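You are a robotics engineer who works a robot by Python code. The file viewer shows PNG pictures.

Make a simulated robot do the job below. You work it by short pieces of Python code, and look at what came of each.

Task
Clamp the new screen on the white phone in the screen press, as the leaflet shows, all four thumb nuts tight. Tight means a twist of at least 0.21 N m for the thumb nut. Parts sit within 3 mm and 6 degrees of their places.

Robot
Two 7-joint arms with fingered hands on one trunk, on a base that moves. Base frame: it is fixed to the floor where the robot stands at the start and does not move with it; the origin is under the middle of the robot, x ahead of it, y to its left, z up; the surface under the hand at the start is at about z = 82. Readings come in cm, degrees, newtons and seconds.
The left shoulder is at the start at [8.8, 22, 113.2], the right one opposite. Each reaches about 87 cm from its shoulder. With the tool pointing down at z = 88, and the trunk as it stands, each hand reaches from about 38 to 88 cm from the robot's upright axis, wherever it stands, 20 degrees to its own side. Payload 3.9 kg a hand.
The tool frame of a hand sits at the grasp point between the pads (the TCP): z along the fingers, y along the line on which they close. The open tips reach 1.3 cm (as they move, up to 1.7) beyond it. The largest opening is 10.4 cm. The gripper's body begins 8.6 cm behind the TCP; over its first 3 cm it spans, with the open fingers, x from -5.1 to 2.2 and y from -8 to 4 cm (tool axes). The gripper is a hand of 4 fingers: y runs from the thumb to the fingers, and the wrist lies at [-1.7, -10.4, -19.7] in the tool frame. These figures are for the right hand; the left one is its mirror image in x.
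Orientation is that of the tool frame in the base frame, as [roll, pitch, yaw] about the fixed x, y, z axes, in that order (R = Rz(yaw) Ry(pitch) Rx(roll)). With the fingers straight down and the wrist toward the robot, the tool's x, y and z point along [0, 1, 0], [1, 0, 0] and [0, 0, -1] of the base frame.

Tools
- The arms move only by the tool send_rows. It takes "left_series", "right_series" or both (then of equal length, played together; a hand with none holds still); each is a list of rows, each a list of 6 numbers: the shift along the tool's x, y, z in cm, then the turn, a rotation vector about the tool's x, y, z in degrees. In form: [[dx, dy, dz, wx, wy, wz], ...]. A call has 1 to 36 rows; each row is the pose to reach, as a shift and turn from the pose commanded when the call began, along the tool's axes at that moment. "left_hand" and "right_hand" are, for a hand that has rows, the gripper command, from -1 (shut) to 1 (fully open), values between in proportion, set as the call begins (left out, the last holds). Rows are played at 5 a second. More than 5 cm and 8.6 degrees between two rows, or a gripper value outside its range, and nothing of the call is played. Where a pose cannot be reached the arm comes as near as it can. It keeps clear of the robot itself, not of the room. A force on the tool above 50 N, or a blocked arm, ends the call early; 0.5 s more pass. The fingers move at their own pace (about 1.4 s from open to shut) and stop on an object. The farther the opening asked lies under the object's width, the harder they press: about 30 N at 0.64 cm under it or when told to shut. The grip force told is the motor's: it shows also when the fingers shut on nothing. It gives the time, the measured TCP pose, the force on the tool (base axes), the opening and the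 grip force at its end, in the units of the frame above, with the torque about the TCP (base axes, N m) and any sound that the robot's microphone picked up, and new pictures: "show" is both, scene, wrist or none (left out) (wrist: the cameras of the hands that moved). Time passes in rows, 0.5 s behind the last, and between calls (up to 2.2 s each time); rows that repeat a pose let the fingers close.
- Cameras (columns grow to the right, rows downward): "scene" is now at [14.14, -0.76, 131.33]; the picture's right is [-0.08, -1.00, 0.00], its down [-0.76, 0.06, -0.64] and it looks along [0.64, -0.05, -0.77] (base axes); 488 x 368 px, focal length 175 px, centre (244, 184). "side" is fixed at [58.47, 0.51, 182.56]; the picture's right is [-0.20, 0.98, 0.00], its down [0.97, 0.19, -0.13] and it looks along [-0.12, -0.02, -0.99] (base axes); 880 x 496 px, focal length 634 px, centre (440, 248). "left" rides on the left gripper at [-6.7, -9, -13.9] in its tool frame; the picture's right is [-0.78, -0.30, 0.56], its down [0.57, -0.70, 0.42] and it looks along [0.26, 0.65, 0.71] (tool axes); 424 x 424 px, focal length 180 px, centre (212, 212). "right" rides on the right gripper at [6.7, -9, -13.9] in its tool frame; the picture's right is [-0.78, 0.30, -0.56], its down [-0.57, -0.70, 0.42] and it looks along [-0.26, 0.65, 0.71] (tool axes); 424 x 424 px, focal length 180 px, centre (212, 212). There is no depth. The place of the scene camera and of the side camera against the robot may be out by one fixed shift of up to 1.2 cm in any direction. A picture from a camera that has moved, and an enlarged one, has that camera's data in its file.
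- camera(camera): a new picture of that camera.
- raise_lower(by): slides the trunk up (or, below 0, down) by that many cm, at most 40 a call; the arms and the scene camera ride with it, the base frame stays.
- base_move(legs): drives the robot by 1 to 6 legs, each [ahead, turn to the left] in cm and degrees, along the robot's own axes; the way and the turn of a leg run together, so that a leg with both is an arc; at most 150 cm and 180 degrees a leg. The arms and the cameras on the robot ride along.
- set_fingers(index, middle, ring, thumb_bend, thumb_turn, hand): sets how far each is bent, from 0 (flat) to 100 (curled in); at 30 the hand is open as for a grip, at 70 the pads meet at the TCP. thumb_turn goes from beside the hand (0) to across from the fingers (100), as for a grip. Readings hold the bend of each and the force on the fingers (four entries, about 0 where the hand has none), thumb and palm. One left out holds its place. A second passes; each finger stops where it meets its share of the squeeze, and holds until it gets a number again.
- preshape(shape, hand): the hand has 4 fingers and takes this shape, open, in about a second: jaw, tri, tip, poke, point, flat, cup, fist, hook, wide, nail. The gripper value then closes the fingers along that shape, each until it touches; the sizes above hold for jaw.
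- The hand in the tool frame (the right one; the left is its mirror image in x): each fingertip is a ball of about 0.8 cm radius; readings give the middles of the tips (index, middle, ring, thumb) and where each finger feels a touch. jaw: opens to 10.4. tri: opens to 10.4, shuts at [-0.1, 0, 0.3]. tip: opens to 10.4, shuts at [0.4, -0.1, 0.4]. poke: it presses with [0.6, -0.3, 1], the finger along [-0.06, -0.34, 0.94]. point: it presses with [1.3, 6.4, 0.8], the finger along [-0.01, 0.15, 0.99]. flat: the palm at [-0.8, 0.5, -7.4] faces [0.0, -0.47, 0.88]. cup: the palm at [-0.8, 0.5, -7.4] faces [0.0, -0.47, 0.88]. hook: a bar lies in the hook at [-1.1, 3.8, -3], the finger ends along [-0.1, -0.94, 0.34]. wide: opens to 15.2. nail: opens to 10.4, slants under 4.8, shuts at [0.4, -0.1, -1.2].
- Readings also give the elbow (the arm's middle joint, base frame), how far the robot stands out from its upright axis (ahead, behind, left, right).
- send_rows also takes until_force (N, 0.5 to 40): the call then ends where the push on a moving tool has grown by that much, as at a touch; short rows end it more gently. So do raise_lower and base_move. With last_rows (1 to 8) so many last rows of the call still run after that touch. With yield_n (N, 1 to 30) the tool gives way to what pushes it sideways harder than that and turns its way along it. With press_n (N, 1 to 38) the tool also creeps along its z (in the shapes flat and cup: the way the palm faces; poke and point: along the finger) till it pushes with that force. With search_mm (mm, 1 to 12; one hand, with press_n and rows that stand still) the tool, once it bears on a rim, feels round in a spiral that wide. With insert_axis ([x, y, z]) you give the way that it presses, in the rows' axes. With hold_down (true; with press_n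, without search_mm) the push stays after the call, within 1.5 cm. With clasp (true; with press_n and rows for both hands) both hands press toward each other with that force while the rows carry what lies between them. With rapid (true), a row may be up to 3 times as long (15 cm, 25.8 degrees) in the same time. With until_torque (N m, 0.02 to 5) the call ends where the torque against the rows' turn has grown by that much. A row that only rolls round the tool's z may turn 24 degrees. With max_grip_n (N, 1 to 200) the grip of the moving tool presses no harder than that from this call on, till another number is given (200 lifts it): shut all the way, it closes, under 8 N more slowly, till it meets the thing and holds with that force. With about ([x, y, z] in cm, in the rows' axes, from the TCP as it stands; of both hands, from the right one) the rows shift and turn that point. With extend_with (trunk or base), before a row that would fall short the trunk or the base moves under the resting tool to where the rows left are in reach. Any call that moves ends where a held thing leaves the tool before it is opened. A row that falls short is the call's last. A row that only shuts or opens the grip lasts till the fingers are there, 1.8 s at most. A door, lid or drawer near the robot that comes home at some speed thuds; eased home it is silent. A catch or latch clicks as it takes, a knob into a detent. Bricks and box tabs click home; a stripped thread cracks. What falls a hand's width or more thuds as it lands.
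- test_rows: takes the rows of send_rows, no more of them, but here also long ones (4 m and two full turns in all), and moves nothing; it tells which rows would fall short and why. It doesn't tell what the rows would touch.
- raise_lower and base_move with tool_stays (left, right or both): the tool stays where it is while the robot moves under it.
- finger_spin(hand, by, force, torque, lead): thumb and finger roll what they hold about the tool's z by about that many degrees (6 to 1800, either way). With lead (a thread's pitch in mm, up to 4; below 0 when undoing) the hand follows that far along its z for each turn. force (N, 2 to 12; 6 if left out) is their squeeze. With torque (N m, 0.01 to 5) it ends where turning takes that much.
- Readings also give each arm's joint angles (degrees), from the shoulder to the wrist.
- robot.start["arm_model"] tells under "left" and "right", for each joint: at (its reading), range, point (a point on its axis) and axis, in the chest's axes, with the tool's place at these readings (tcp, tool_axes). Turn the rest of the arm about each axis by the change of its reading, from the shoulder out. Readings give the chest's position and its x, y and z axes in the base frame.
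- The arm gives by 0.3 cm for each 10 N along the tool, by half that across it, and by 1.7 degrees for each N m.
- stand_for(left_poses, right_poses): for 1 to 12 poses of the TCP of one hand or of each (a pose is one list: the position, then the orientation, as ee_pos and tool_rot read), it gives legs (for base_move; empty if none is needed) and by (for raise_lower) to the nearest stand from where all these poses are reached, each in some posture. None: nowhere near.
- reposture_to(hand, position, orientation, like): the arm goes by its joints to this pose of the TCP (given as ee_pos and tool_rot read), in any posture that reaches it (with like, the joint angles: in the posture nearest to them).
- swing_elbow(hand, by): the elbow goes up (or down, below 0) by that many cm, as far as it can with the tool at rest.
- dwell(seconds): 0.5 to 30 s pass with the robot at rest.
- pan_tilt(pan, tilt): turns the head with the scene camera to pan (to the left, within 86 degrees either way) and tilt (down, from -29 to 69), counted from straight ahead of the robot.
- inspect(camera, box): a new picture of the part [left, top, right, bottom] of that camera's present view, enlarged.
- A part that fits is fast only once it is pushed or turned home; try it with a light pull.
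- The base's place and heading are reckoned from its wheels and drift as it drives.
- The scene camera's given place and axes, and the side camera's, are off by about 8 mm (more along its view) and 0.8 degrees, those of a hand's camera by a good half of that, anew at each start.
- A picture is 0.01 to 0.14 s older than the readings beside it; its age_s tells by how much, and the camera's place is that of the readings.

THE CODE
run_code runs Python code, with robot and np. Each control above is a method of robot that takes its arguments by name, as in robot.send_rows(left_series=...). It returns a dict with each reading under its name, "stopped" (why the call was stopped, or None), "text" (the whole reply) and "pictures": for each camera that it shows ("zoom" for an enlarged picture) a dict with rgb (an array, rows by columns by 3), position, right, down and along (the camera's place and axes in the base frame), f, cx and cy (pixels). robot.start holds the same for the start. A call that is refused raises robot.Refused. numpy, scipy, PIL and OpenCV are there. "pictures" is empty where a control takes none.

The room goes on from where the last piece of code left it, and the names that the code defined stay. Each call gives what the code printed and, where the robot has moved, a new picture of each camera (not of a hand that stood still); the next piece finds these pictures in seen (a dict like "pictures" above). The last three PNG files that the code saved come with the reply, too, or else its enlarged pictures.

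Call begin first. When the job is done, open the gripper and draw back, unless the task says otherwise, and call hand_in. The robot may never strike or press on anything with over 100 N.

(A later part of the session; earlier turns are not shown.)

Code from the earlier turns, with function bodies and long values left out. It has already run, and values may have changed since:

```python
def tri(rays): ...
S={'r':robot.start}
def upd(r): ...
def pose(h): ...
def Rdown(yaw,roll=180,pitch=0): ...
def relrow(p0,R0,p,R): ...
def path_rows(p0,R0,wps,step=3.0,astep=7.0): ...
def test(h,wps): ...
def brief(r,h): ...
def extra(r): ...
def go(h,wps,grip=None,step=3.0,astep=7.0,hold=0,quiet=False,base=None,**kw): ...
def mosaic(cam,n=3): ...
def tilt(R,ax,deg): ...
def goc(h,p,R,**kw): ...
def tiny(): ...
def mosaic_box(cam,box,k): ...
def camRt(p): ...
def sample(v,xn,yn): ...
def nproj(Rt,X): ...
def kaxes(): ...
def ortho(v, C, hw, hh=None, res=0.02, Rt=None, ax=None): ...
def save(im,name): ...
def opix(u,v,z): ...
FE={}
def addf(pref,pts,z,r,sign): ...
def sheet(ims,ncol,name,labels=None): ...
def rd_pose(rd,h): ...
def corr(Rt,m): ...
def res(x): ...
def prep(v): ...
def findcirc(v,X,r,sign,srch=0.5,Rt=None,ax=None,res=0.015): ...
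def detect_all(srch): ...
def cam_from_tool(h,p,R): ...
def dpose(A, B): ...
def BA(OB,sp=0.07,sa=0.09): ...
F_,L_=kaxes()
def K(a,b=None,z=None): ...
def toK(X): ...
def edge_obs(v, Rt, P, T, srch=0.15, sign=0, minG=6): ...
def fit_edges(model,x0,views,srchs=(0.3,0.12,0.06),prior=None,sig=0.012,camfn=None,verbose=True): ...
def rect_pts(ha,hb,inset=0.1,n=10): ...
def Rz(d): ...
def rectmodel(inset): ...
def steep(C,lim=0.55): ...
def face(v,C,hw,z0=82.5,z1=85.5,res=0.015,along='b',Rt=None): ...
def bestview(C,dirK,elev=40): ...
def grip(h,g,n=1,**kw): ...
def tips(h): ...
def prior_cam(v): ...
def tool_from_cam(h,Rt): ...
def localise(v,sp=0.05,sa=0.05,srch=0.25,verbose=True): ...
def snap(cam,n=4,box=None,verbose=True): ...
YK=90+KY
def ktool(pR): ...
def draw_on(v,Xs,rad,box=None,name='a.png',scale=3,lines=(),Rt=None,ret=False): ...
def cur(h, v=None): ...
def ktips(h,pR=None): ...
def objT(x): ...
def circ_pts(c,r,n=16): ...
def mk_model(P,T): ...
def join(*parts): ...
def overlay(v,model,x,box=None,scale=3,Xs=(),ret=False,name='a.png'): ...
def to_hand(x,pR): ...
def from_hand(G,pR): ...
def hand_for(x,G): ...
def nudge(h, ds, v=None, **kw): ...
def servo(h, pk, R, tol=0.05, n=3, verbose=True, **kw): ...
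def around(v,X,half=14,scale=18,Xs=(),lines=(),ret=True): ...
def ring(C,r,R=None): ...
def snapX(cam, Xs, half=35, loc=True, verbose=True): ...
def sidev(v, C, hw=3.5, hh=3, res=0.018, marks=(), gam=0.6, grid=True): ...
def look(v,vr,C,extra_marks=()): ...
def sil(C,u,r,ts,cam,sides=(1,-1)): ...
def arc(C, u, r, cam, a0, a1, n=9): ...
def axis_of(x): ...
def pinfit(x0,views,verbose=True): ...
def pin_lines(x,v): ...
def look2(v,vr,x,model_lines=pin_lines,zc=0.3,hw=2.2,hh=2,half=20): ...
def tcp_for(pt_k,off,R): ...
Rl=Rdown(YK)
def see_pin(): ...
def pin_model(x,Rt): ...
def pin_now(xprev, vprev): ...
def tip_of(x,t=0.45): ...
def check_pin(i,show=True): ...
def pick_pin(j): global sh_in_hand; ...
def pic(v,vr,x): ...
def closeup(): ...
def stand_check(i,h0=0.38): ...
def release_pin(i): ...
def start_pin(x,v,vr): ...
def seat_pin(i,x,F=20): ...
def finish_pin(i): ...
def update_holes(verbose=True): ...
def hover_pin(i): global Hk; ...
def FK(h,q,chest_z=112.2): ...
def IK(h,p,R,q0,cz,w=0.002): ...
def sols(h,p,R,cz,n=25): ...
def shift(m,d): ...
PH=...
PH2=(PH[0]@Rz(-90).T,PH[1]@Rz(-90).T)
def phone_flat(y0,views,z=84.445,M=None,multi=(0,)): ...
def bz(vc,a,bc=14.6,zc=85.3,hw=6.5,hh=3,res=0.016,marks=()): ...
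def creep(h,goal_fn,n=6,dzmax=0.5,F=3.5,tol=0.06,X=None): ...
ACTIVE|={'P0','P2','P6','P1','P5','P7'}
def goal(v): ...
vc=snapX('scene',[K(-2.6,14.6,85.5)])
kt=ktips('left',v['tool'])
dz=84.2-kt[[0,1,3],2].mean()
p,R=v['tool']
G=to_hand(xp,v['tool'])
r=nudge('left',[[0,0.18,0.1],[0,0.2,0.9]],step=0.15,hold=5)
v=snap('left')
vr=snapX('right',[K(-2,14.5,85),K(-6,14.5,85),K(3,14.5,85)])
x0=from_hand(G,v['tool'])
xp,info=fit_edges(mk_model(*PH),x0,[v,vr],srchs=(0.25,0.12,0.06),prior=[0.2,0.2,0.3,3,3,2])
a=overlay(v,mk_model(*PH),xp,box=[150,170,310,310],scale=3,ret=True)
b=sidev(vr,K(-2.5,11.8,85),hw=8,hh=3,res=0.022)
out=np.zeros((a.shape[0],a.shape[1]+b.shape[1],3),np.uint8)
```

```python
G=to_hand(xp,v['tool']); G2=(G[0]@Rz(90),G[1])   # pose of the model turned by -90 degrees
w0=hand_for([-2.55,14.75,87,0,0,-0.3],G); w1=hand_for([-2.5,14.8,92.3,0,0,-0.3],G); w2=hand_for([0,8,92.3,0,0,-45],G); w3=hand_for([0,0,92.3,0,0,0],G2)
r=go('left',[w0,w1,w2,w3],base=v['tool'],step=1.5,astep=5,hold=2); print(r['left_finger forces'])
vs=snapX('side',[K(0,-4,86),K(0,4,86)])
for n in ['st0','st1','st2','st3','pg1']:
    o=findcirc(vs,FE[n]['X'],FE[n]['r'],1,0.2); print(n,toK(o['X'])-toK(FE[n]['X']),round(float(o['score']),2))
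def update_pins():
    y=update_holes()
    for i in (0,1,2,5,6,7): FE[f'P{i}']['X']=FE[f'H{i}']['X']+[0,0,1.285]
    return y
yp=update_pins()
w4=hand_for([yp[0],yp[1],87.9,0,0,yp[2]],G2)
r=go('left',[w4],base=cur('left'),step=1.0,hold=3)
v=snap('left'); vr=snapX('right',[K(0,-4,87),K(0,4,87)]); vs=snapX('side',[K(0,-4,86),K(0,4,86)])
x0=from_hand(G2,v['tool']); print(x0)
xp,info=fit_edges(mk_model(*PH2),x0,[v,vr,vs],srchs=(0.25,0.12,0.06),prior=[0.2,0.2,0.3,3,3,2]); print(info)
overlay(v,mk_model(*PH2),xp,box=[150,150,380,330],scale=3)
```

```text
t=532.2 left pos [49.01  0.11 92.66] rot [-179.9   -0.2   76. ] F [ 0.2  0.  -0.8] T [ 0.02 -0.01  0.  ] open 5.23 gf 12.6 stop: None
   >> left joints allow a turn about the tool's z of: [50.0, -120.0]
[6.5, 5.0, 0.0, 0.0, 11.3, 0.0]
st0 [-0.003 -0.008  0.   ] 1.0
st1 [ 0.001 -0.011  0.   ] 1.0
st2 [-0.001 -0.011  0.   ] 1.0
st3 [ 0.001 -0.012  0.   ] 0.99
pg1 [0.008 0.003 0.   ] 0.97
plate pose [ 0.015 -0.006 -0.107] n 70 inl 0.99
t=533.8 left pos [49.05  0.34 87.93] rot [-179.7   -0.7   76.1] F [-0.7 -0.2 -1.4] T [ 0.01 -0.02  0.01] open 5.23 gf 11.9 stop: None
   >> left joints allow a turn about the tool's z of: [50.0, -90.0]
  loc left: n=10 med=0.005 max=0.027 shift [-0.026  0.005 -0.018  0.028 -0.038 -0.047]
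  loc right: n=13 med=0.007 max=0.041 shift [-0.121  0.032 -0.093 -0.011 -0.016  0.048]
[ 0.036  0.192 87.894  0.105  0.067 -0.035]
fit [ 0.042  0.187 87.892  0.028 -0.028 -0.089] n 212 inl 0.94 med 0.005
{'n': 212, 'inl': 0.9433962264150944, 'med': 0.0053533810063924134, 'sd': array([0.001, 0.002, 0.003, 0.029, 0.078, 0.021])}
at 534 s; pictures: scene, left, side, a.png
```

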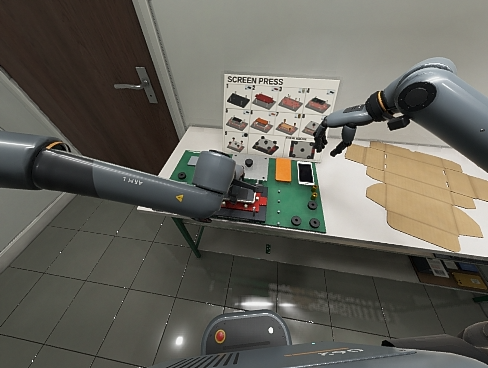

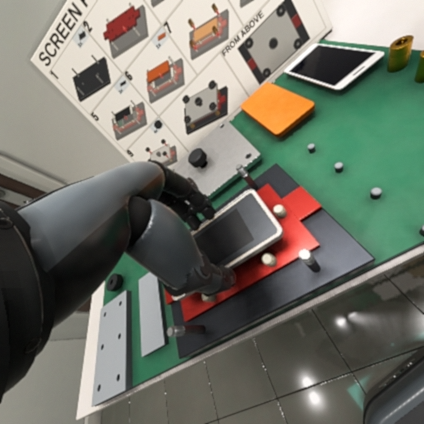

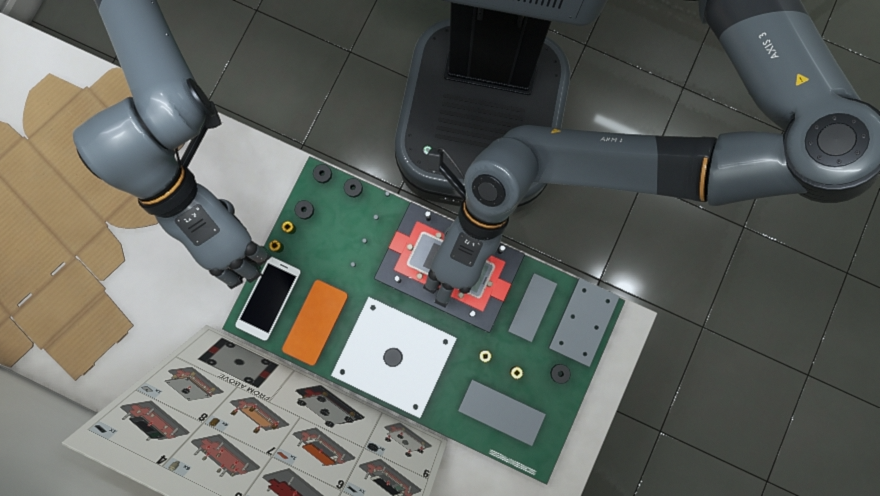

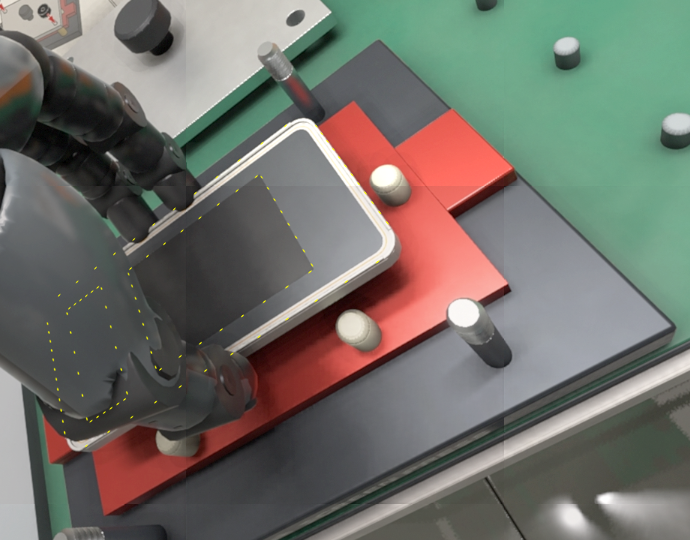

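```python
def see_obj(h,M,G,cams=('side',),Xs=None,prior=(0.15,0.15,0.2,2,2,1.5),srchs=(0.2,0.1,0.05),verbose=True):
    c=cur(h); x0=from_hand(G,c); R,t=objT(x0)
    Xs=Xs or [t+R@np.array(d) for d in ([0,-4.5,0],[0,4.5,0],[0,0,0])]
    v=snapX(h,Xs+[t+R@np.array([s1*2.5,s2*5,0]) for s1 in (1,-1) for s2 in ((-1,) if h=='left' else (1,))],verbose=False)
    ws=[snapX(c_,Xs[:2],verbose=False) for c_ in cams]
    x0=from_hand(G,v['tool'])
    x,info=fit_edges(mk_model(*M),x0,[v]+ws,srchs=srchs,prior=prior,verbose=verbose)
    return x,v,ws
G2=to_hand(xp,v['tool'])
for k in range(6):
    e=xp[:2]-yp[:2]; 
    if np.abs(e).max()<0.04 and xp[2]<87.55: break
    r=nudge('left',[[-0.65*e[0],-0.65*e[1],max(-0.3,min(0,87.48-xp[2]))]],hold=1,quiet=True)
    xp,v,ws=see_obj('left',PH2,G2); G2=to_hand(xp,v['tool'])
for k in range(5):
    e=xp[:2]-yp[:2]
    r=nudge('left',[[-0.4*e[0],-0.4*e[1],-0.35]],step=0.1,hold=1,until_force=3,quiet=True); print(r['stopped'] is not None,r['left_ft_force'],r['left_finger forces'])
    xp,v,ws=see_obj('left',PH2,G2); G2=to_hand(xp,v['tool'])
    if r['stopped'] or xp[2]<86.5: break
print(ktips('left',v['tool'])[[0,1,3]])
overlay(v,mk_model(*PH2),xp,box=[150,150,380,330],scale=3)
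```

```text
fit [ 0.177  0.117 87.614 -0.253 -0.036 -0.065] n 109 inl 0.96 med 0.003
fit [ 0.009 -0.015 87.367 -0.137 -0.033 -0.072] n 113 inl 0.94 med 0.003
False [1.3, 0.2, -0.8] [6.8, 5.4, 0.1, 0.0, 10.9, 0.0]
fit [-0.076 -0.03  87.046 -1.331  0.411 -0.176] n 113 inl 0.96 med 0.004
False [0.4, 0.2, -1.4] [6.6, 4.9, 0.0, 0.0, 11.4, 0.0]
fit [-0.069  0.054 86.622 -0.764  0.203 -0.106] n 112 inl 0.97 med 0.003
False [0.0, 0.1, 0.0] [6.4, 5.8, 0.0, 0.0, 11.5, 0.0]
fit [-0.004  0.046 86.377 -0.512  0.117 -0.114] n 111 inl 0.99 med 0.005
[[ 3.483 -0.858 86.245]
 [ 3.473  1.233 86.15 ]
 [-3.493  0.095 86.251]]
at 539 s; pictures: scene, left, side, a.png
```

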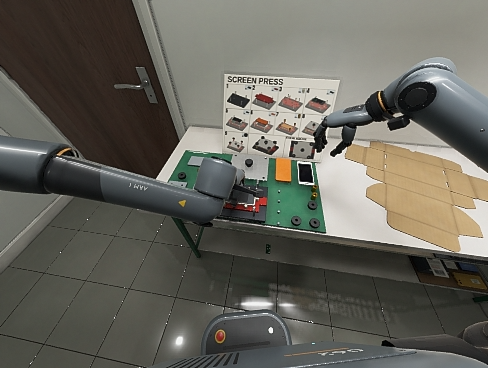

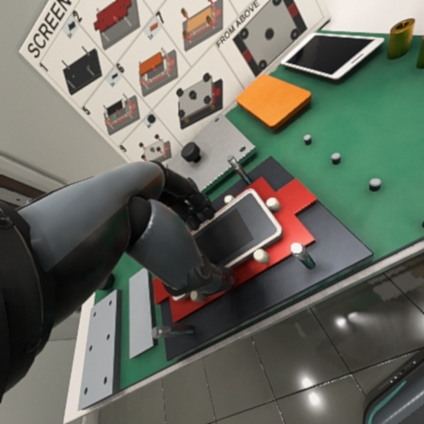

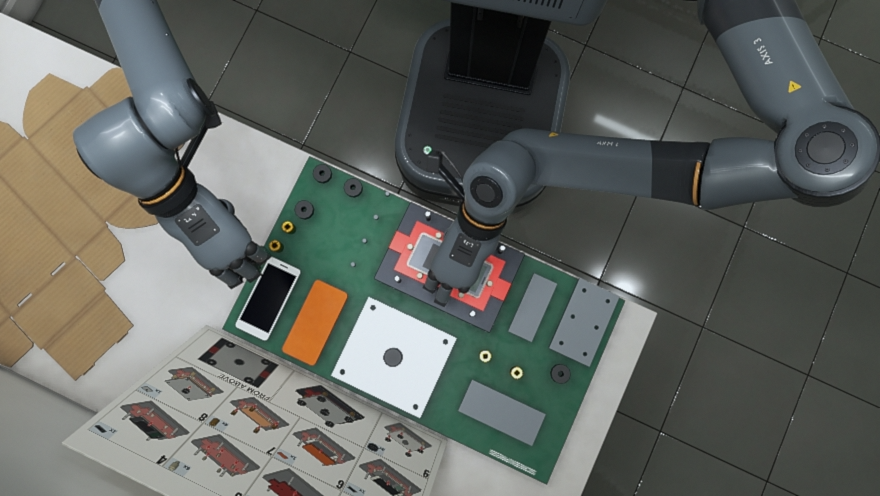

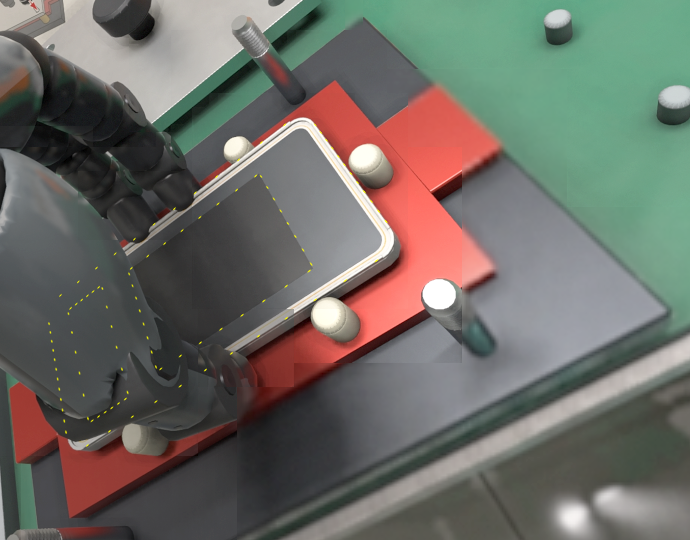

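```python
r=nudge('left',[[0,0,-0.3]],step=0.06,until_force=2.5); print(r['left_finger forces'])
r=grip('left',0.3,4); brief(r,'left'); extra(r)
r=nudge('left',[[0,0,1],[0,0,7]],step=1.0,hold=1,quiet=True)
r=go('left',[(K(-3,12,94),Rl)],hold=2,quiet=True)
yp=update_pins()
v=snap('left'); vr=snapX('right',[K(0,-4,86),K(0,4,86)]); vs=snapX('side',[K(0,-4,86),K(0,4,86)])
xp,info=fit_edges(mk_model(*PH2),[0,0,86.04,0,0,0],[v,vr,vs],srchs=(0.25,0.12,0.06),prior=[0.2,0.2,0.3,3,3,2]); print(info)
save(ortho(vs,K(0,0,86.0),10.5,7.2,res=0.024)[0],'a.png')
```

```text
t=539.7 left pos [48.99  0.14 86.52] rot [-179.8   -0.7   76.1] F [0.1 0.9 1.4] T [-0.02 -0.05  0.06] open 5.23 gf 12.1 stop: stopped in row 3 (left hand): the force on the tool changed by as much as was asked; the commanded pose now lies on the row's line, as far along as the tool got
   >> left joints allow a turn about the tool's z of: [50.0, -90.0] | stopped in row 3 (left hand): the force on the tool changed by as much as was asked; the commanded pose now lies on the row's line, as far along as the tool got
[6.1, 7.2, 0.0, 0.0, 11.8, 0.0]
t=541.4 left pos [48.86  0.11 86.5 ] rot [-179.7   -0.7   76.1] F [0.8 1.1 0.1] T [0.03 0.03 0.03] open 6.75 gf 0.0 stop: None
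   >> left joints allow a turn about the tool's z of: [50.0, -90.0]
plate pose [-0.032 -0.013 -0.022] n 80 inl 1.00
  loc left: n=13 med=0.007 max=0.037 shift [-0.051  0.034 -0.099 -0.006  0.063  0.052]
  loc right: n=15 med=0.007 max=0.037 shift [-0.098  0.03  -0.091 -0.002 -0.06   0.048]
fit [-0.053 -0.003 86.039  0.102 -0.039  0.039] n 310 inl 1.00 med 0.005
{'n': 310, 'inl': 0.9967741935483871, 'med': 0.0048477597272103086, 'sd': array([0.001, 0.001, 0.002, 0.028, 0.069, 0.018])}
at 545 s; pictures: scene, left, side, a.png
```

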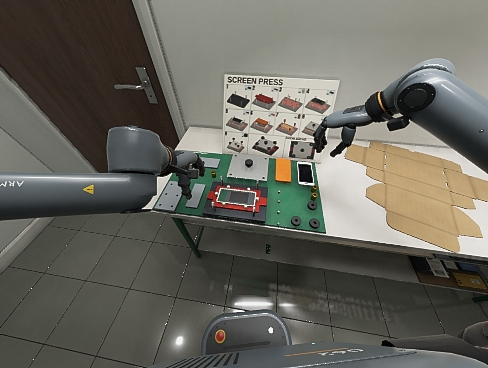

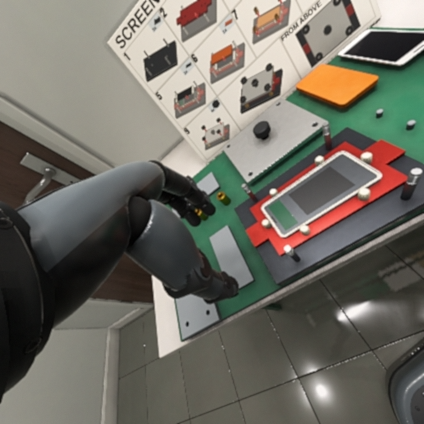

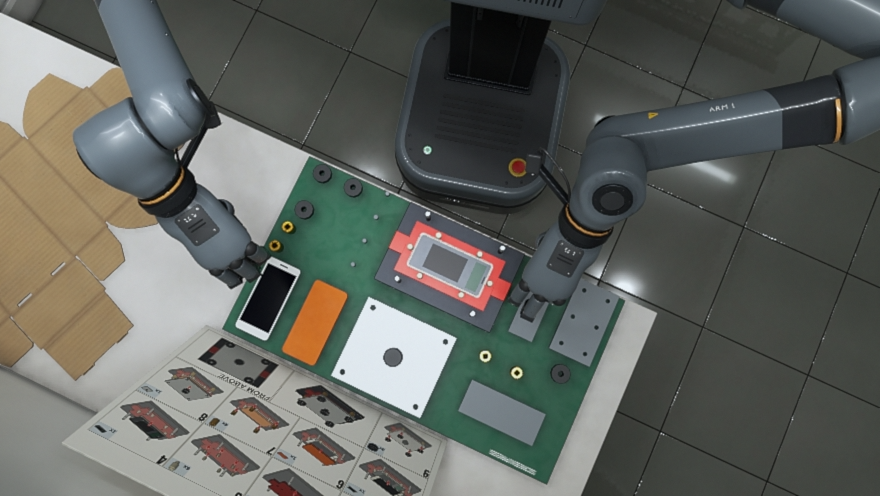

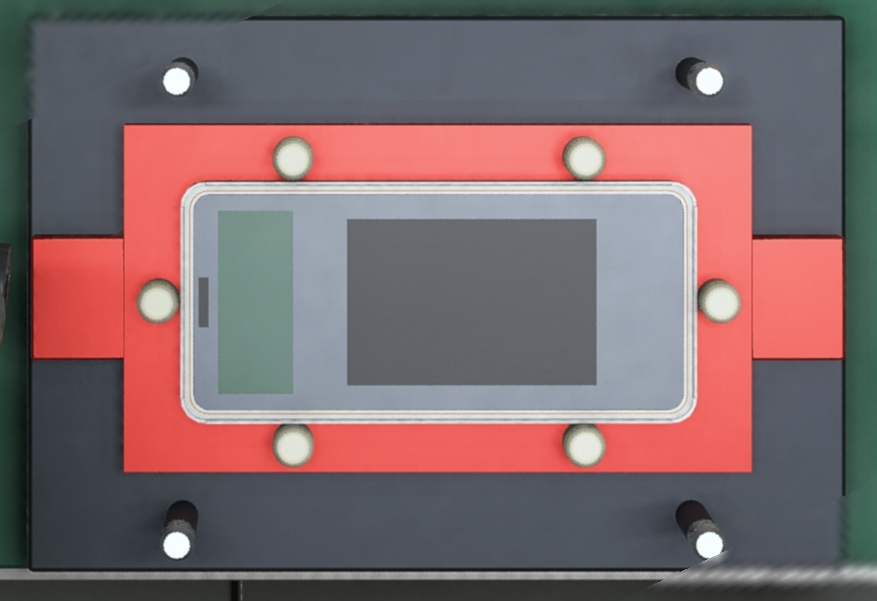

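```python
XPH=xp.copy()
LOBS=(K(6,24,91),tilt(Rdown(YK-55),F_,-12))
t=test('left',[(K(0,20,94),Rdown(YK-25)),LOBS]); print(t)
if t.startswith('every'): r=go('left',[(K(0,20,94),Rdown(YK-25)),LOBS],grip=-0.3,hold=2)
upd(robot.preshape(shape='tri',hand='right'))
R166=Rdown(YK+90)
wp=[(K(15,-24,96),R166),(K(16.5,-23.7,88),R166)]
t=test('right',wp+[(K(16.5,-23.7,84),R166),(K(16.5,-23.7,93),R166),(K(8,-12,93),Rdown(YK+45)),(K(0,0,93),Rl),(K(0,0,86.5),Rl)]); print(t)
r=go('right',wp,grip=0.3,hold=3); print(r['right_joint angles'],tips('right'))
v=snap('right')
views=steep([16.5,-23.7,83.9],0.5)+[v]
xd,_=fit_edges(rectmodel(0.1),[16.42,-23.68,83.94,0,4.9,2.55],views,srchs=(0.15,0.08,0.05))
xs,_=fit_edges(rectmodel(0.9),[16.53,-23.68,83.94,0,6.07,2.77],views,srchs=(0.1,0.06,0.04))
p,R=v['tool']; overlay(v,rectmodel(0.9),xs,box=[60,150,290,330],scale=3.5,Xs=[p+R@t for t in tips('right')[[0,1,3]]])
```

```text
every row is in reach
left fingertips at the last pose, as now bent (base frame): [[60.9, 18.1, 91.4], [63.0, 18.9, 91.2], [63.2, 25.2, 95.8], [58.8, 26.3, 90.0]]
t=547.6 left pos [60.56 22.26 90.79] rot [170.2   7.2  20.7] F [ 0.1  0.2 -0.1] T [-0.01  0.05 -0.02] open 3.63 gf 0.0 stop: None
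   >> left joints allow a turn about the tool's z of: [130.0, -30.0]
every row is in reach
right fingertips at the last pose, as now bent (base frame): [[54.6, -0.1, 86.1], [54.3, -2.4, 86.1], [47.5, -2.7, 91.5], [43.0, 1.5, 86.4]]
t=550.9 right pos [ 59.26 -26.6   88.2 ] rot [179.8   0.  166.4] F [ 0.2 -0.1 -0.4] T [0.03 0.   0.01] open 7.03 gf 0.0 stop: None
   >> right joints allow a turn about the tool's z of: [200.0, -130.0]
[38.1, 59.1, -23.8, 91.7, 96.9, -80.6, -49.5] [[ 1.08  4.17  0.42]
 [-1.09  4.08  0.36]
 [-3.02 -0.69 -5.37]
 [-0.01 -4.25  0.36]]
  loc right: n=18 med=0.011 max=0.113 shift [-0.042 -0.047 -0.085  0.028  0.026  0.005]
fit [ 16.404 -23.68   83.906  -0.001   4.869   2.517] n 402 inl 0.85 med 0.008
fit [ 16.511 -23.686  83.869   0.047   6.11    2.797] n 390 inl 0.88 med 0.010
at 551 s; pictures: scene, right, left, side, a.png
```

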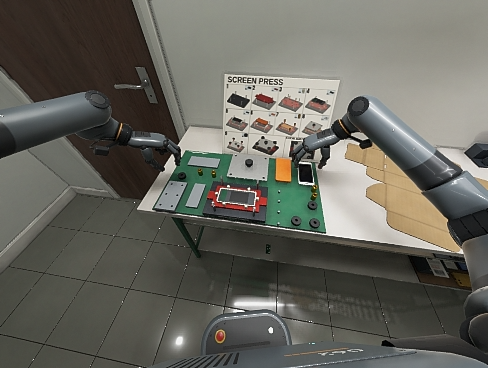

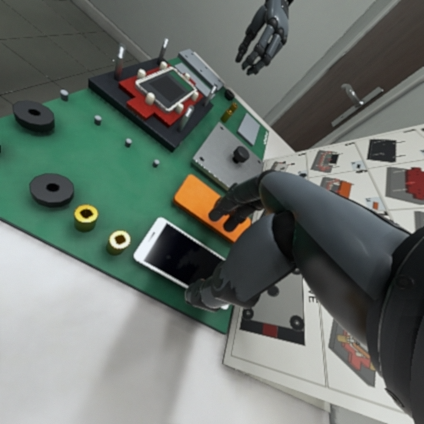

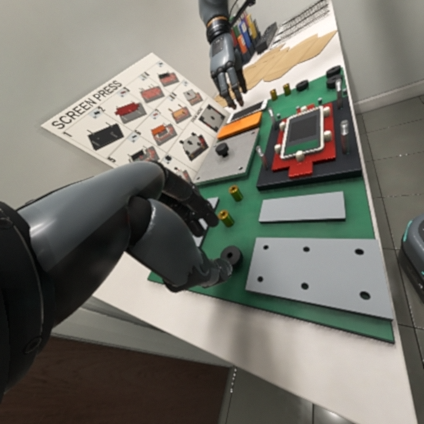

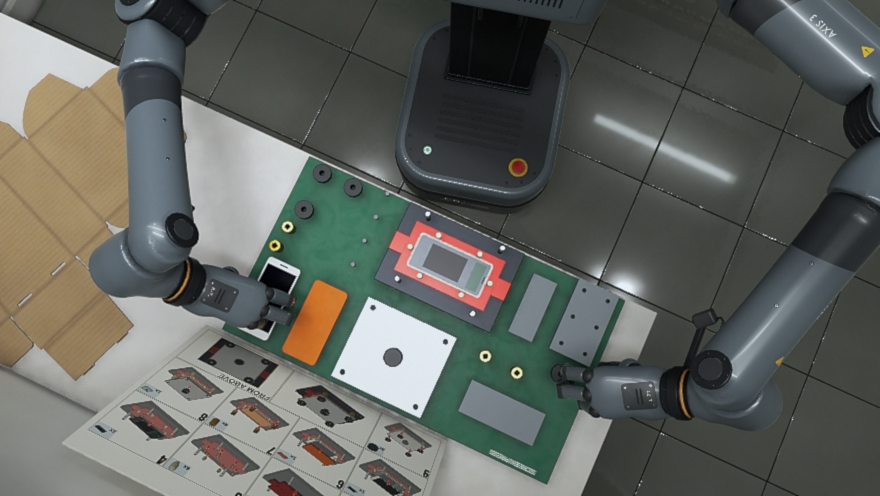

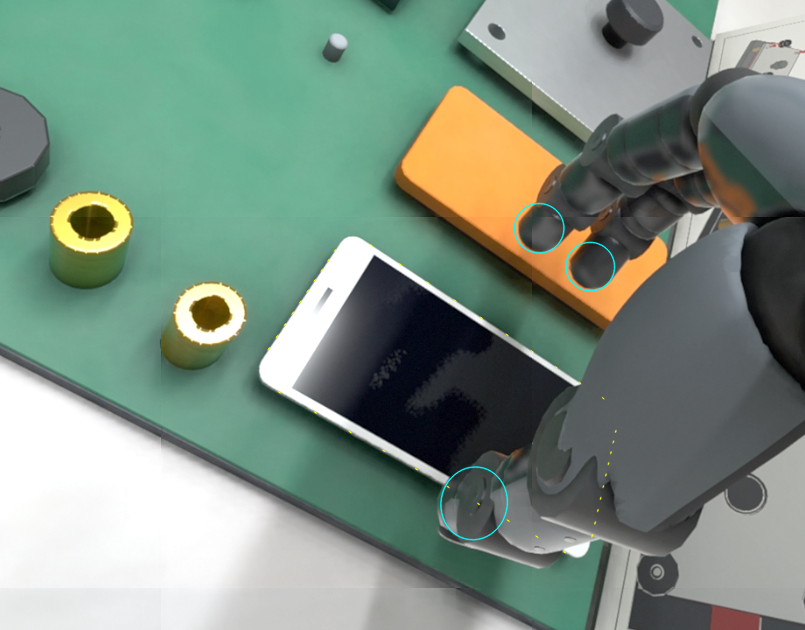

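```python
SC=join(rect_pts(6.085,2.78,0.9,12),shift(rect_pts(4.87,2.517,0.15,12),[-0.105,0,0]))
SC2=(SC[0]@Rz(-90).T,SC[1]@Rz(-90).T)
xs=np.array([16.51,-23.68,83.9,0,0,0])
r=grip('right',0.2,4); print(tips('right'),r['right_opening'])
def goal(v):
    kt=ktips('right',v['tool']); return np.array([16.51-kt[[0,1,3,3],0].mean(),-23.68+0.05-kt[[0,1,3,3],1].mean(),83.9-kt[[0,1,3],2].mean()])
d=goal(v); r=nudge('right',[[d[0],d[1],-0.5],d+[0,0,1.0]],step=0.5,hold=2,until_force=3,quiet=True)
v=creep('right',goal,n=6,F=2.5,tol=0.07)
print(ktips('right',v['tool'])[[0,1,3]],ktool(v['tool']))
p,R=v['tool']; overlay(v,mk_model(*SC),xs,box=[120,170,290,310],scale=4,Xs=[p+R@t for t in tips('right')[[0,1,3]]])
```

```text
[[ 0.99  3.78  0.35]
 [-1.14  3.91  0.3 ]
 [-3.02 -0.69 -5.37]
 [ 0.   -3.93  0.27]] 6.17
  d [-0.147  0.049 -0.787] n 8 F [0.6, -0.1, 0.0] [0.0, 0.1, 0.1, 0.0, 0.1, 0.0]
  d [-0.079  0.193 -0.095] n 8 F [0.6, 0.1, 0.3] [0.0, 0.0, 0.1, 0.1, 0.0, 0.0]
  d [ 0.028  0.023 -0.237] n 7 F [0.2, 0.0, 0.6] [0.0, 0.0, 0.0, 0.0, 0.0, 0.0]
  d [-0.003  0.039 -0.04 ] n 8 F [0.9, 0.1, 0.3] [0.1, 0.8, 0.0, 0.1, 0.0, 0.0]
[[ 15.484 -19.847  83.914]
 [ 17.614 -19.717  83.963]
 [ 16.476 -27.557  83.943]] (array([ 16.475, -23.629,  84.238]), array([ 0.325, -0.255, 90.014]))
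at 558 s; pictures: scene, right, side, a.png
```

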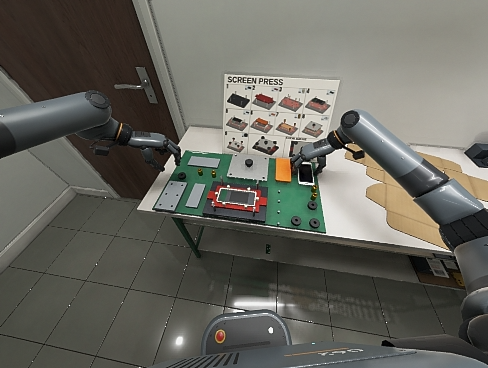

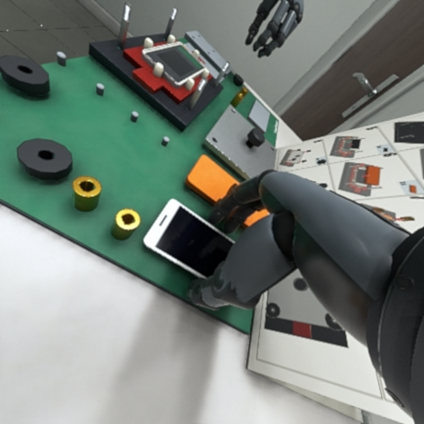

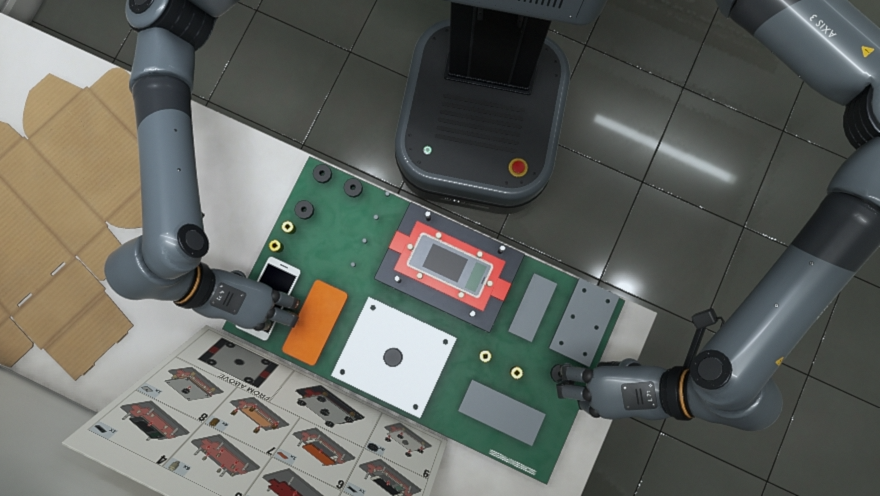

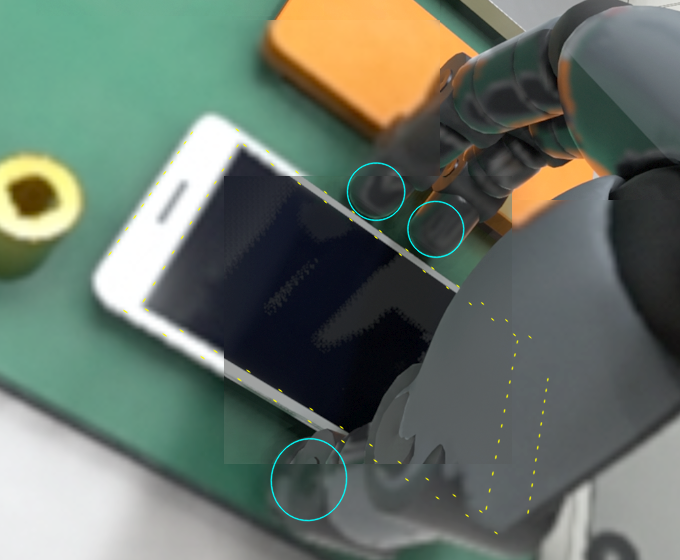

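```python
r=nudge('right',[[0,-0.05,-0.08]],hold=1,quiet=True); print(r['right_finger forces'],r['right_ft_force'])
r=grip('right',-1,6,max_grip_n=5); brief(r,'right'); print(r['right_finger forces'],r.get('right_mean force'))
v=snap('right'); print(ktips('right',v['tool'])[[0,1,3]])
xs=phone_flat([16.51,-23.68,0],[v],z=83.9,M=SC)
G=to_hand(xs,v['tool']); print(G[1])
r=nudge('right',[[0,0,0.7]],step=0.12,hold=5); print(r['right_finger forces'],r.get('right_mean force'))
v=snap('right'); vc=snapX('scene',[K(16.5,-23.7,84.5)]); vs=snapX('side',[K(13,-23.7,84.5)])
x0=from_hand(G,v['tool']); print(x0)
xs,info=fit_edges(mk_model(*SC),x0,[v,vs],srchs=(0.2,0.1,0.05),prior=[0.2,0.2,0.3,3,3,2]); print(info)
a=overlay(v,mk_model(*SC),xs,box=[120,170,290,310],scale=3.2,ret=True)
b=bz(vc,16.5,bc=-23.7,zc=84,hw=6,hh=5,res=0.0225)
out=np.zeros((max(a.shape[0],b.shape[0]),a.shape[1]+b.shape[1],3),np.uint8); out[:a.shape[0],:a.shape[1]]=a; out[:b.shape[0],a.shape[1]:]=b; save(out,'a.png')
```

```text
[0.0, 1.8, 0.0, 0.1, 0.0, 0.0] [0.7, -0.3, 1.8]
t=560.1 right pos [ 59.3  -26.79  84.17] rot [179.7  -0.1 166.4] F [-0.2  0.  -0.1] T [ 0.01  0.   -0.01] open 5.12 gf 4.9 stop: None
[2.2, 2.4, 0.0, 0.0, 4.6, 0.0] [0.16, -0.06, 0.36]
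  loc right: n=12 med=0.012 max=0.035 shift [-0.082 -0.053  0.014 -0.03   0.055 -0.03 ]
[[ 15.364 -20.321  83.737]
 [ 17.485 -20.271  83.745]
 [ 16.455 -27.242  83.877]]
fit [ 16.537 -23.785  -0.308] n 54 inl 0.87 med 0.005
[-0.142 -0.143  0.226]
t=562.4 right pos [ 59.31 -26.88  85.01] rot [179.7  -0.1 166.4] F [-0.5 -0.1  0.4] T [ 0.05 -0.02 -0.01] open 5.12 gf 4.9 stop: None
   >> right joints allow a turn about the tool's z of: [200.0, -130.0]
[2.3, 2.3, 0.1, 0.0, 4.6, 0.0] [0.2, 0.18, -0.35]
  loc right: n=11 med=0.011 max=0.032 shift [-0.071 -0.054 -0.002 -0.028  0.069 -0.091]
  loc scene: n=19 med=0.007 max=0.031 shift [-0.014  0.024  0.003  0.011  0.016 -0.002]
[ 16.544 -23.905  84.651  -0.015  -0.     -0.322]
fit [ 16.544 -23.901  84.635   0.443  -1.636  -0.237] n 117 inl 0.88 med 0.005
{'n': 117, 'inl': 0.8803418803418803, 'med': 0.005285736466787759, 'sd': array([0.002, 0.003, 0.007, 0.122, 0.107, 0.039])}
at 562 s; pictures: scene, right, side, a.png
```

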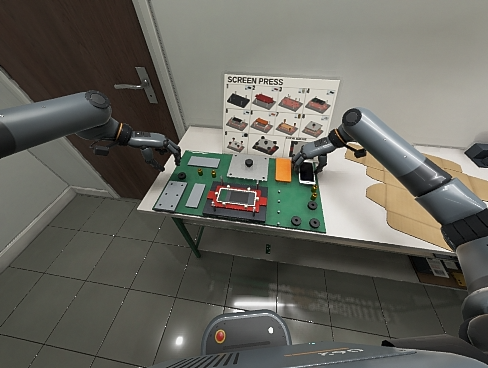

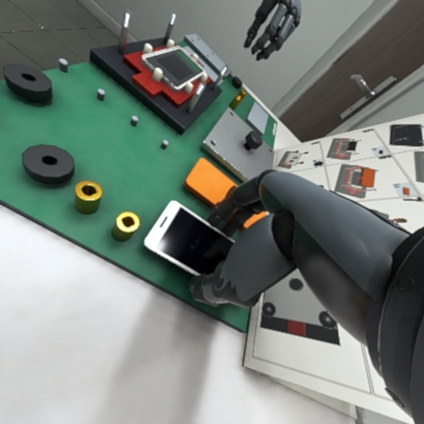

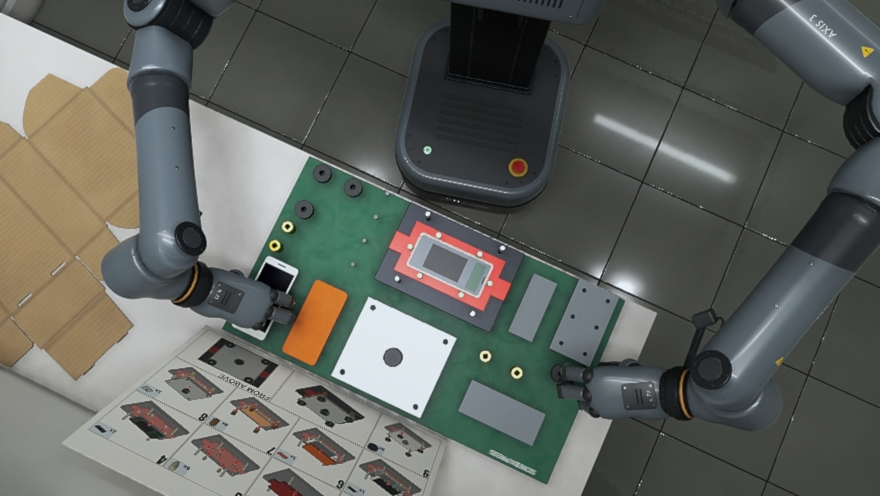

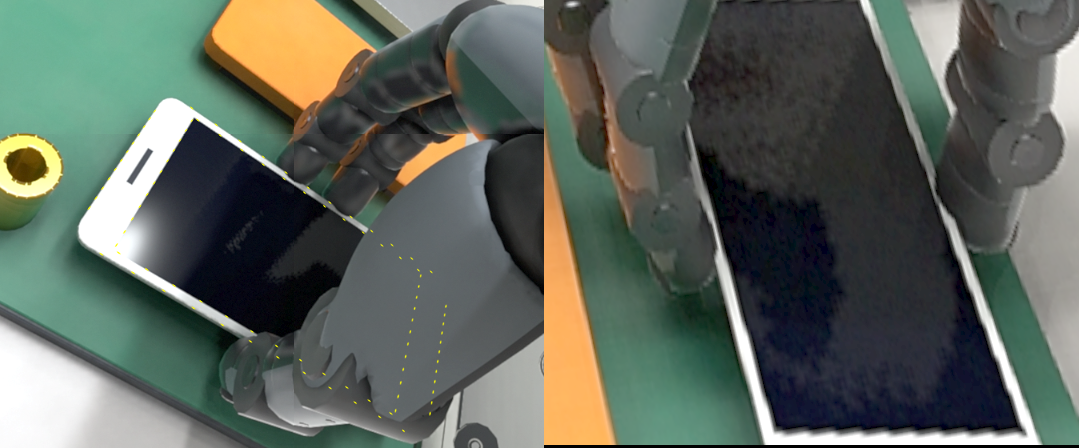

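```python
G=to_hand(xs,v['tool'])
r=upd(robot.dwell(seconds=4))
v=snap('right'); vs=snapX('side',[K(13,-23.7,84.5)])
x1,info=fit_edges(mk_model(*SC),from_hand(G,v['tool']),[v,vs],srchs=(0.2,0.1,0.05),prior=[0.2,0.2,0.3,3,3,2])
dd=x1-from_hand(G,v['tool']); print('creep',dd)
assert abs(dd[2])<0.05 and np.abs(dd[3:]).max()<1.2
G=to_hand(x1,v['tool']); G2=(G[0]@Rz(90),G[1])
w1=hand_for([16.3,-23.8,92.3,0,0,0],G); w2=hand_for([8,-13,92.3,0,0,-45],G); w3=hand_for([0,0,92.3,0,0,0],G2)
r=go('right',[w1,w2,w3],base=v['tool'],step=1.3,astep=4.5,hold=1); print(r['right_finger forces'],r['right_joint angles'])
w4=hand_for([XPH[0],XPH[1],87.8,0,0,XPH[5]],G2)
r=go('right',[w4],base=cur('right'),step=0.9,hold=2)
xs,v,ws=see_obj('right',SC2,G2,cams=('side','left'),srchs=(0.25,0.1,0.05)); print(from_hand(G2,v['tool']))
a=overlay(v,mk_model(*SC2),xs,box=[60,160,290,340],scale=2.8,ret=True)
b=sidev(ws[1],K(0,0,87),hw=6,hh=4.5,res=0.018)
out=np.zeros((max(a.shape[0],b.shape[0]),a.shape[1]+b.shape[1],3),np.uint8); out[:a.shape[0],:a.shape[1]]=a; out[:b.shape[0],a.shape[1]:]=b; save(out,'a.png')
```

```text
loc right: n=14 med=0.015 max=0.033 shift [-0.064 -0.05  -0.003 -0.011  0.059 -0.09 ]
fit [ 16.541 -23.901  84.637   0.476  -1.695  -0.256] n 117 inl 0.88 med 0.004
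creep [-0.    -0.002  0.005  0.023 -0.071 -0.032]
t=572.6 right pos [49.34  0.24 92.42] rot [-179.9   -1.5   76.6] F [-0.8  0.6 -0.4] T [-0.03 -0.02  0.01] open 5.12 gf 5.1 stop: None
   >> right joints allow a turn about the tool's z of: [60.0, -270.0]
[2.2, 2.3, 0.0, 0.0, 4.5, 0.1] [51.6, 30.9, -57.4, 124.3, 26.0, -112.5, 90.9]
t=574.1 right pos [49.   -0.03 88.1 ] rot [-179.8   -1.5   76.8] F [-0.9 -0.4 -0.5] T [-0.01 -0.01  0.01] open 5.12 gf 4.7 stop: None
   >> right joints allow a turn about the tool's z of: [10.0, -270.0]
fit [-0.07  -0.128 87.897 -0.476  0.263  0.197] n 205 inl 0.70 med 0.016
[-0.063 -0.121 87.882 -0.123 -0.055  0.151]
at 574 s; pictures: scene, right, side, a.png
```

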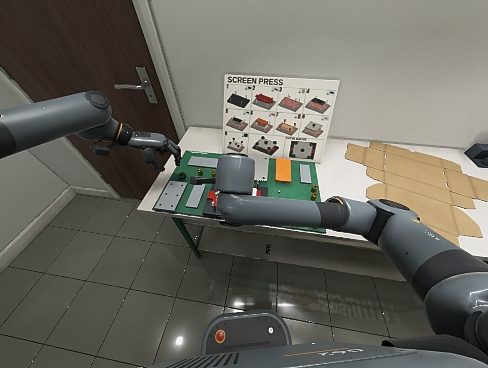

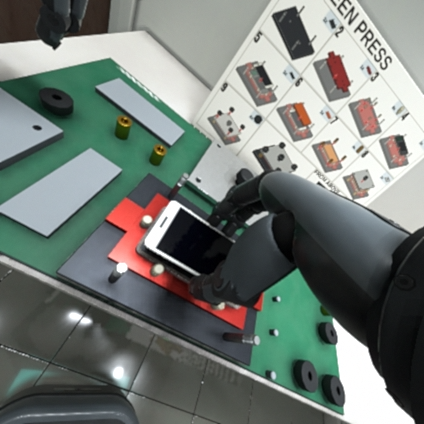

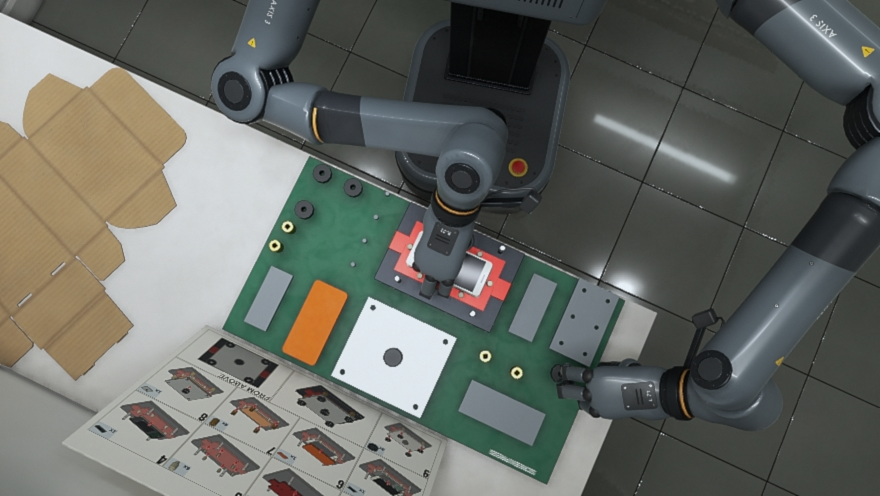

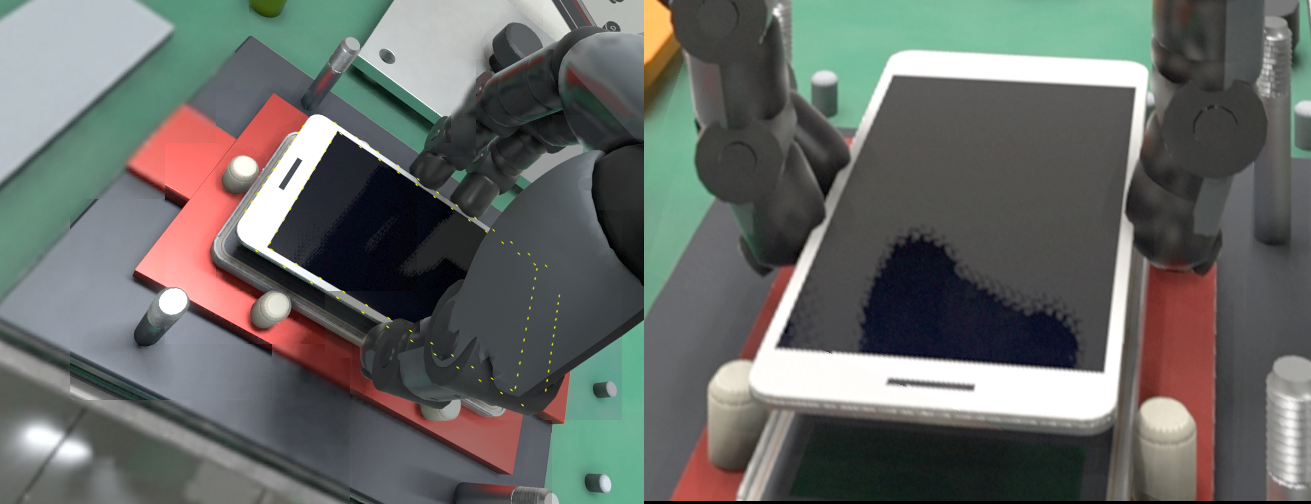

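```python
G2=to_hand(xs,v['tool'])
r=upd(robot.swing_elbow(hand='right',by=8)); brief(r,'right'); print(r['right_joint angles'])
xs,v,ws=see_obj('right',SC2,G2); G2=to_hand(xs,v['tool'])
for k in range(8):
    e=xs[:2]-XPH[:2]
    if np.abs(e).max()<0.035 and xs[2]<87.05: break
    r=nudge('right',[[-0.6*e[0],-0.6*e[1],max(-0.3,min(0,86.98-xs[2]))]],hold=1,quiet=True)
    xs,v,ws=see_obj('right',SC2,G2); G2=to_hand(xs,v['tool'])
print(XPH, S['r']['right_finger forces'])
tiny()
```

```text
t=575.0 right pos [49.04  0.02 88.08] rot [-179.9   -1.5   76.8] F [-0.3  0.   0.1] T [ 0.02 -0.02 -0.01] open 5.12 gf 4.8 stop: None
[63.9, 41.8, -74.1, 126.3, 35.3, -100.0, 106.1]
fit [-0.034 -0.059 87.836 -0.29  -0.032  0.118] n 112 inl 0.73 med 0.008
fit [-0.016  0.011 87.479  0.679 -0.134  0.263] n 111 inl 0.82 med 0.011
fit [-0.1    0.004 87.166  0.358 -0.277  0.233] n 113 inl 0.78 med 0.012
fit [-0.154  0.017 87.025 -0.293 -0.013  0.212] n 113 inl 0.68 med 0.008
fit [-0.053 -0.055 86.949  0.441 -0.323  0.288] n 113 inl 0.80 med 0.008
fit [-0.039 -0.044 86.93   0.469 -0.245  0.295] n 113 inl 0.80 med 0.008
fit [-0.045 -0.038 86.942  0.434 -0.142  0.275] n 113 inl 0.81 med 0.010
[-0.053 -0.003 86.039  0.102 -0.039  0.039] [2.3, 2.3, 0.0, 0.1, 4.6, 0.0]
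at 579 s; pictures: scene, right, side, t.png
```

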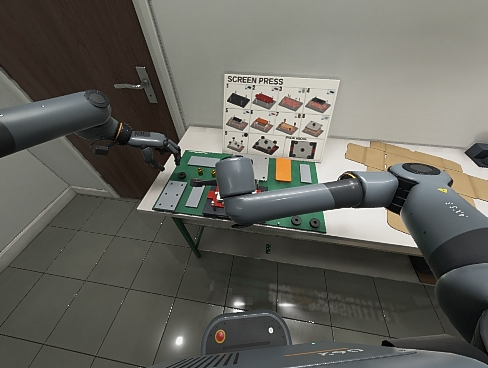

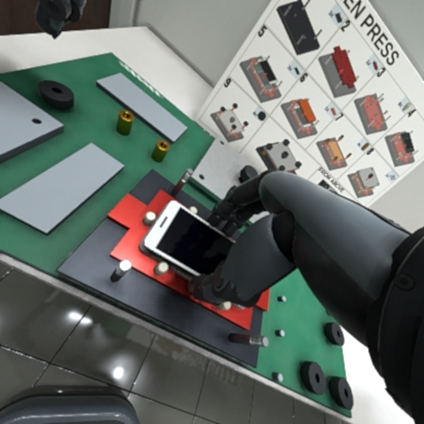

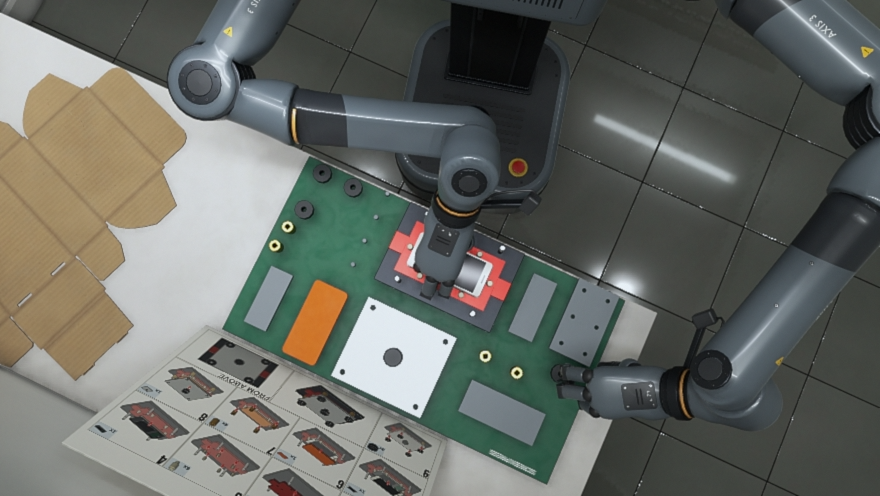

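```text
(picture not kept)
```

```python
for k in range(7):
    e=xs[:2]-XPH[:2]
    dz=-0.2 if np.abs(e).max()<0.06 else -0.03
    r=nudge('right',[[-0.55*e[0],-0.55*e[1],dz]],step=0.07,hold=1,until_force=2.2,quiet=True); print(r['stopped'] is not None,r['right_ft_force'],r['right_finger forces'],r['right_opening'])
    xs,v,ws=see_obj('right',SC2,G2); print('   slip',xs-from_hand(G2,v['tool']),'tcp z',v['tool'][0][2]); G2=to_hand(xs,v['tool'])
    if r['stopped'] or xs[2]<86.3: break
vl=snapX('left',[K(0,4,86.3),K(0,-3,86.3)])
a=overlay(v,mk_model(*SC2),xs,box=[110,180,260,330],scale=3.3,ret=True)
b=sidev(vl,K(0,3,86.3),hw=5,hh=3.7,res=0.015)
out=np.zeros((max(a.shape[0],b.shape[0]),a.shape[1]+b.shape[1],3),np.uint8); out[:a.shape[0],:a.shape[1]]=a; out[:b.shape[0],a.shape[1]:]=b; save(out,'a.png')
```

```text
False [-0.3, -0.2, 0.2] [2.2, 2.3, 0.0, 0.0, 4.6, 0.1] 5.12
fit [-0.086  0.004 86.695  0.693 -0.288  0.352] n 113 inl 0.77 med 0.011
   slip [ 0.006  0.001 -0.019  0.259 -0.14   0.088] tcp z 87.01362361326501
False [1.7, 0.1, 0.3] [2.4, 2.3, 0.0, 0.0, 4.2, 0.0] 5.09
fit [-0.085 -0.076 86.554 -0.228  0.47   0.39 ] n 113 inl 0.72 med 0.010
   slip [-0.002 -0.013  0.063 -0.923  0.784  0.043] tcp z 86.81035961373992
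False [0.3, -0.2, 0.3] [2.3, 2.5, 0.1, 0.1, 4.2, 0.0] 5.09
fit [-0.082 -0.047 86.547 -0.121  0.393  0.232] n 114 inl 0.75 med 0.008
   slip [ 0.002  0.012 -0.01   0.113 -0.084 -0.17 ] tcp z 86.81314773216869
False [0.2, -0.5, 2.1] [2.4, 2.6, 0.1, 0.0, 4.3, 0.0] 5.08
fit [-0.03   0.055 86.384  0.026  0.126  0.171] n 115 inl 0.73 med 0.008
   slip [ 0.003 -0.    -0.006  0.14  -0.226 -0.046] tcp z 86.65644314573701
True [0.7, -0.4, 2.4] [2.2, 2.2, 0.0, 0.0, 4.1, 0.1] 5.03
fit [-0.018  0.069 86.329  0.046 -0.165  0.249] n 113 inl 0.69 med 0.010
   slip [-0.002 -0.002 -0.028  0.014 -0.333  0.069] tcp z 86.62903048919773
  loc left: n=11 med=0.007 max=0.022 shift [-0.054 -0.002  0.065  0.038  0.014 -0.058]
at 584 s; pictures: scene, right, side, a.png
```

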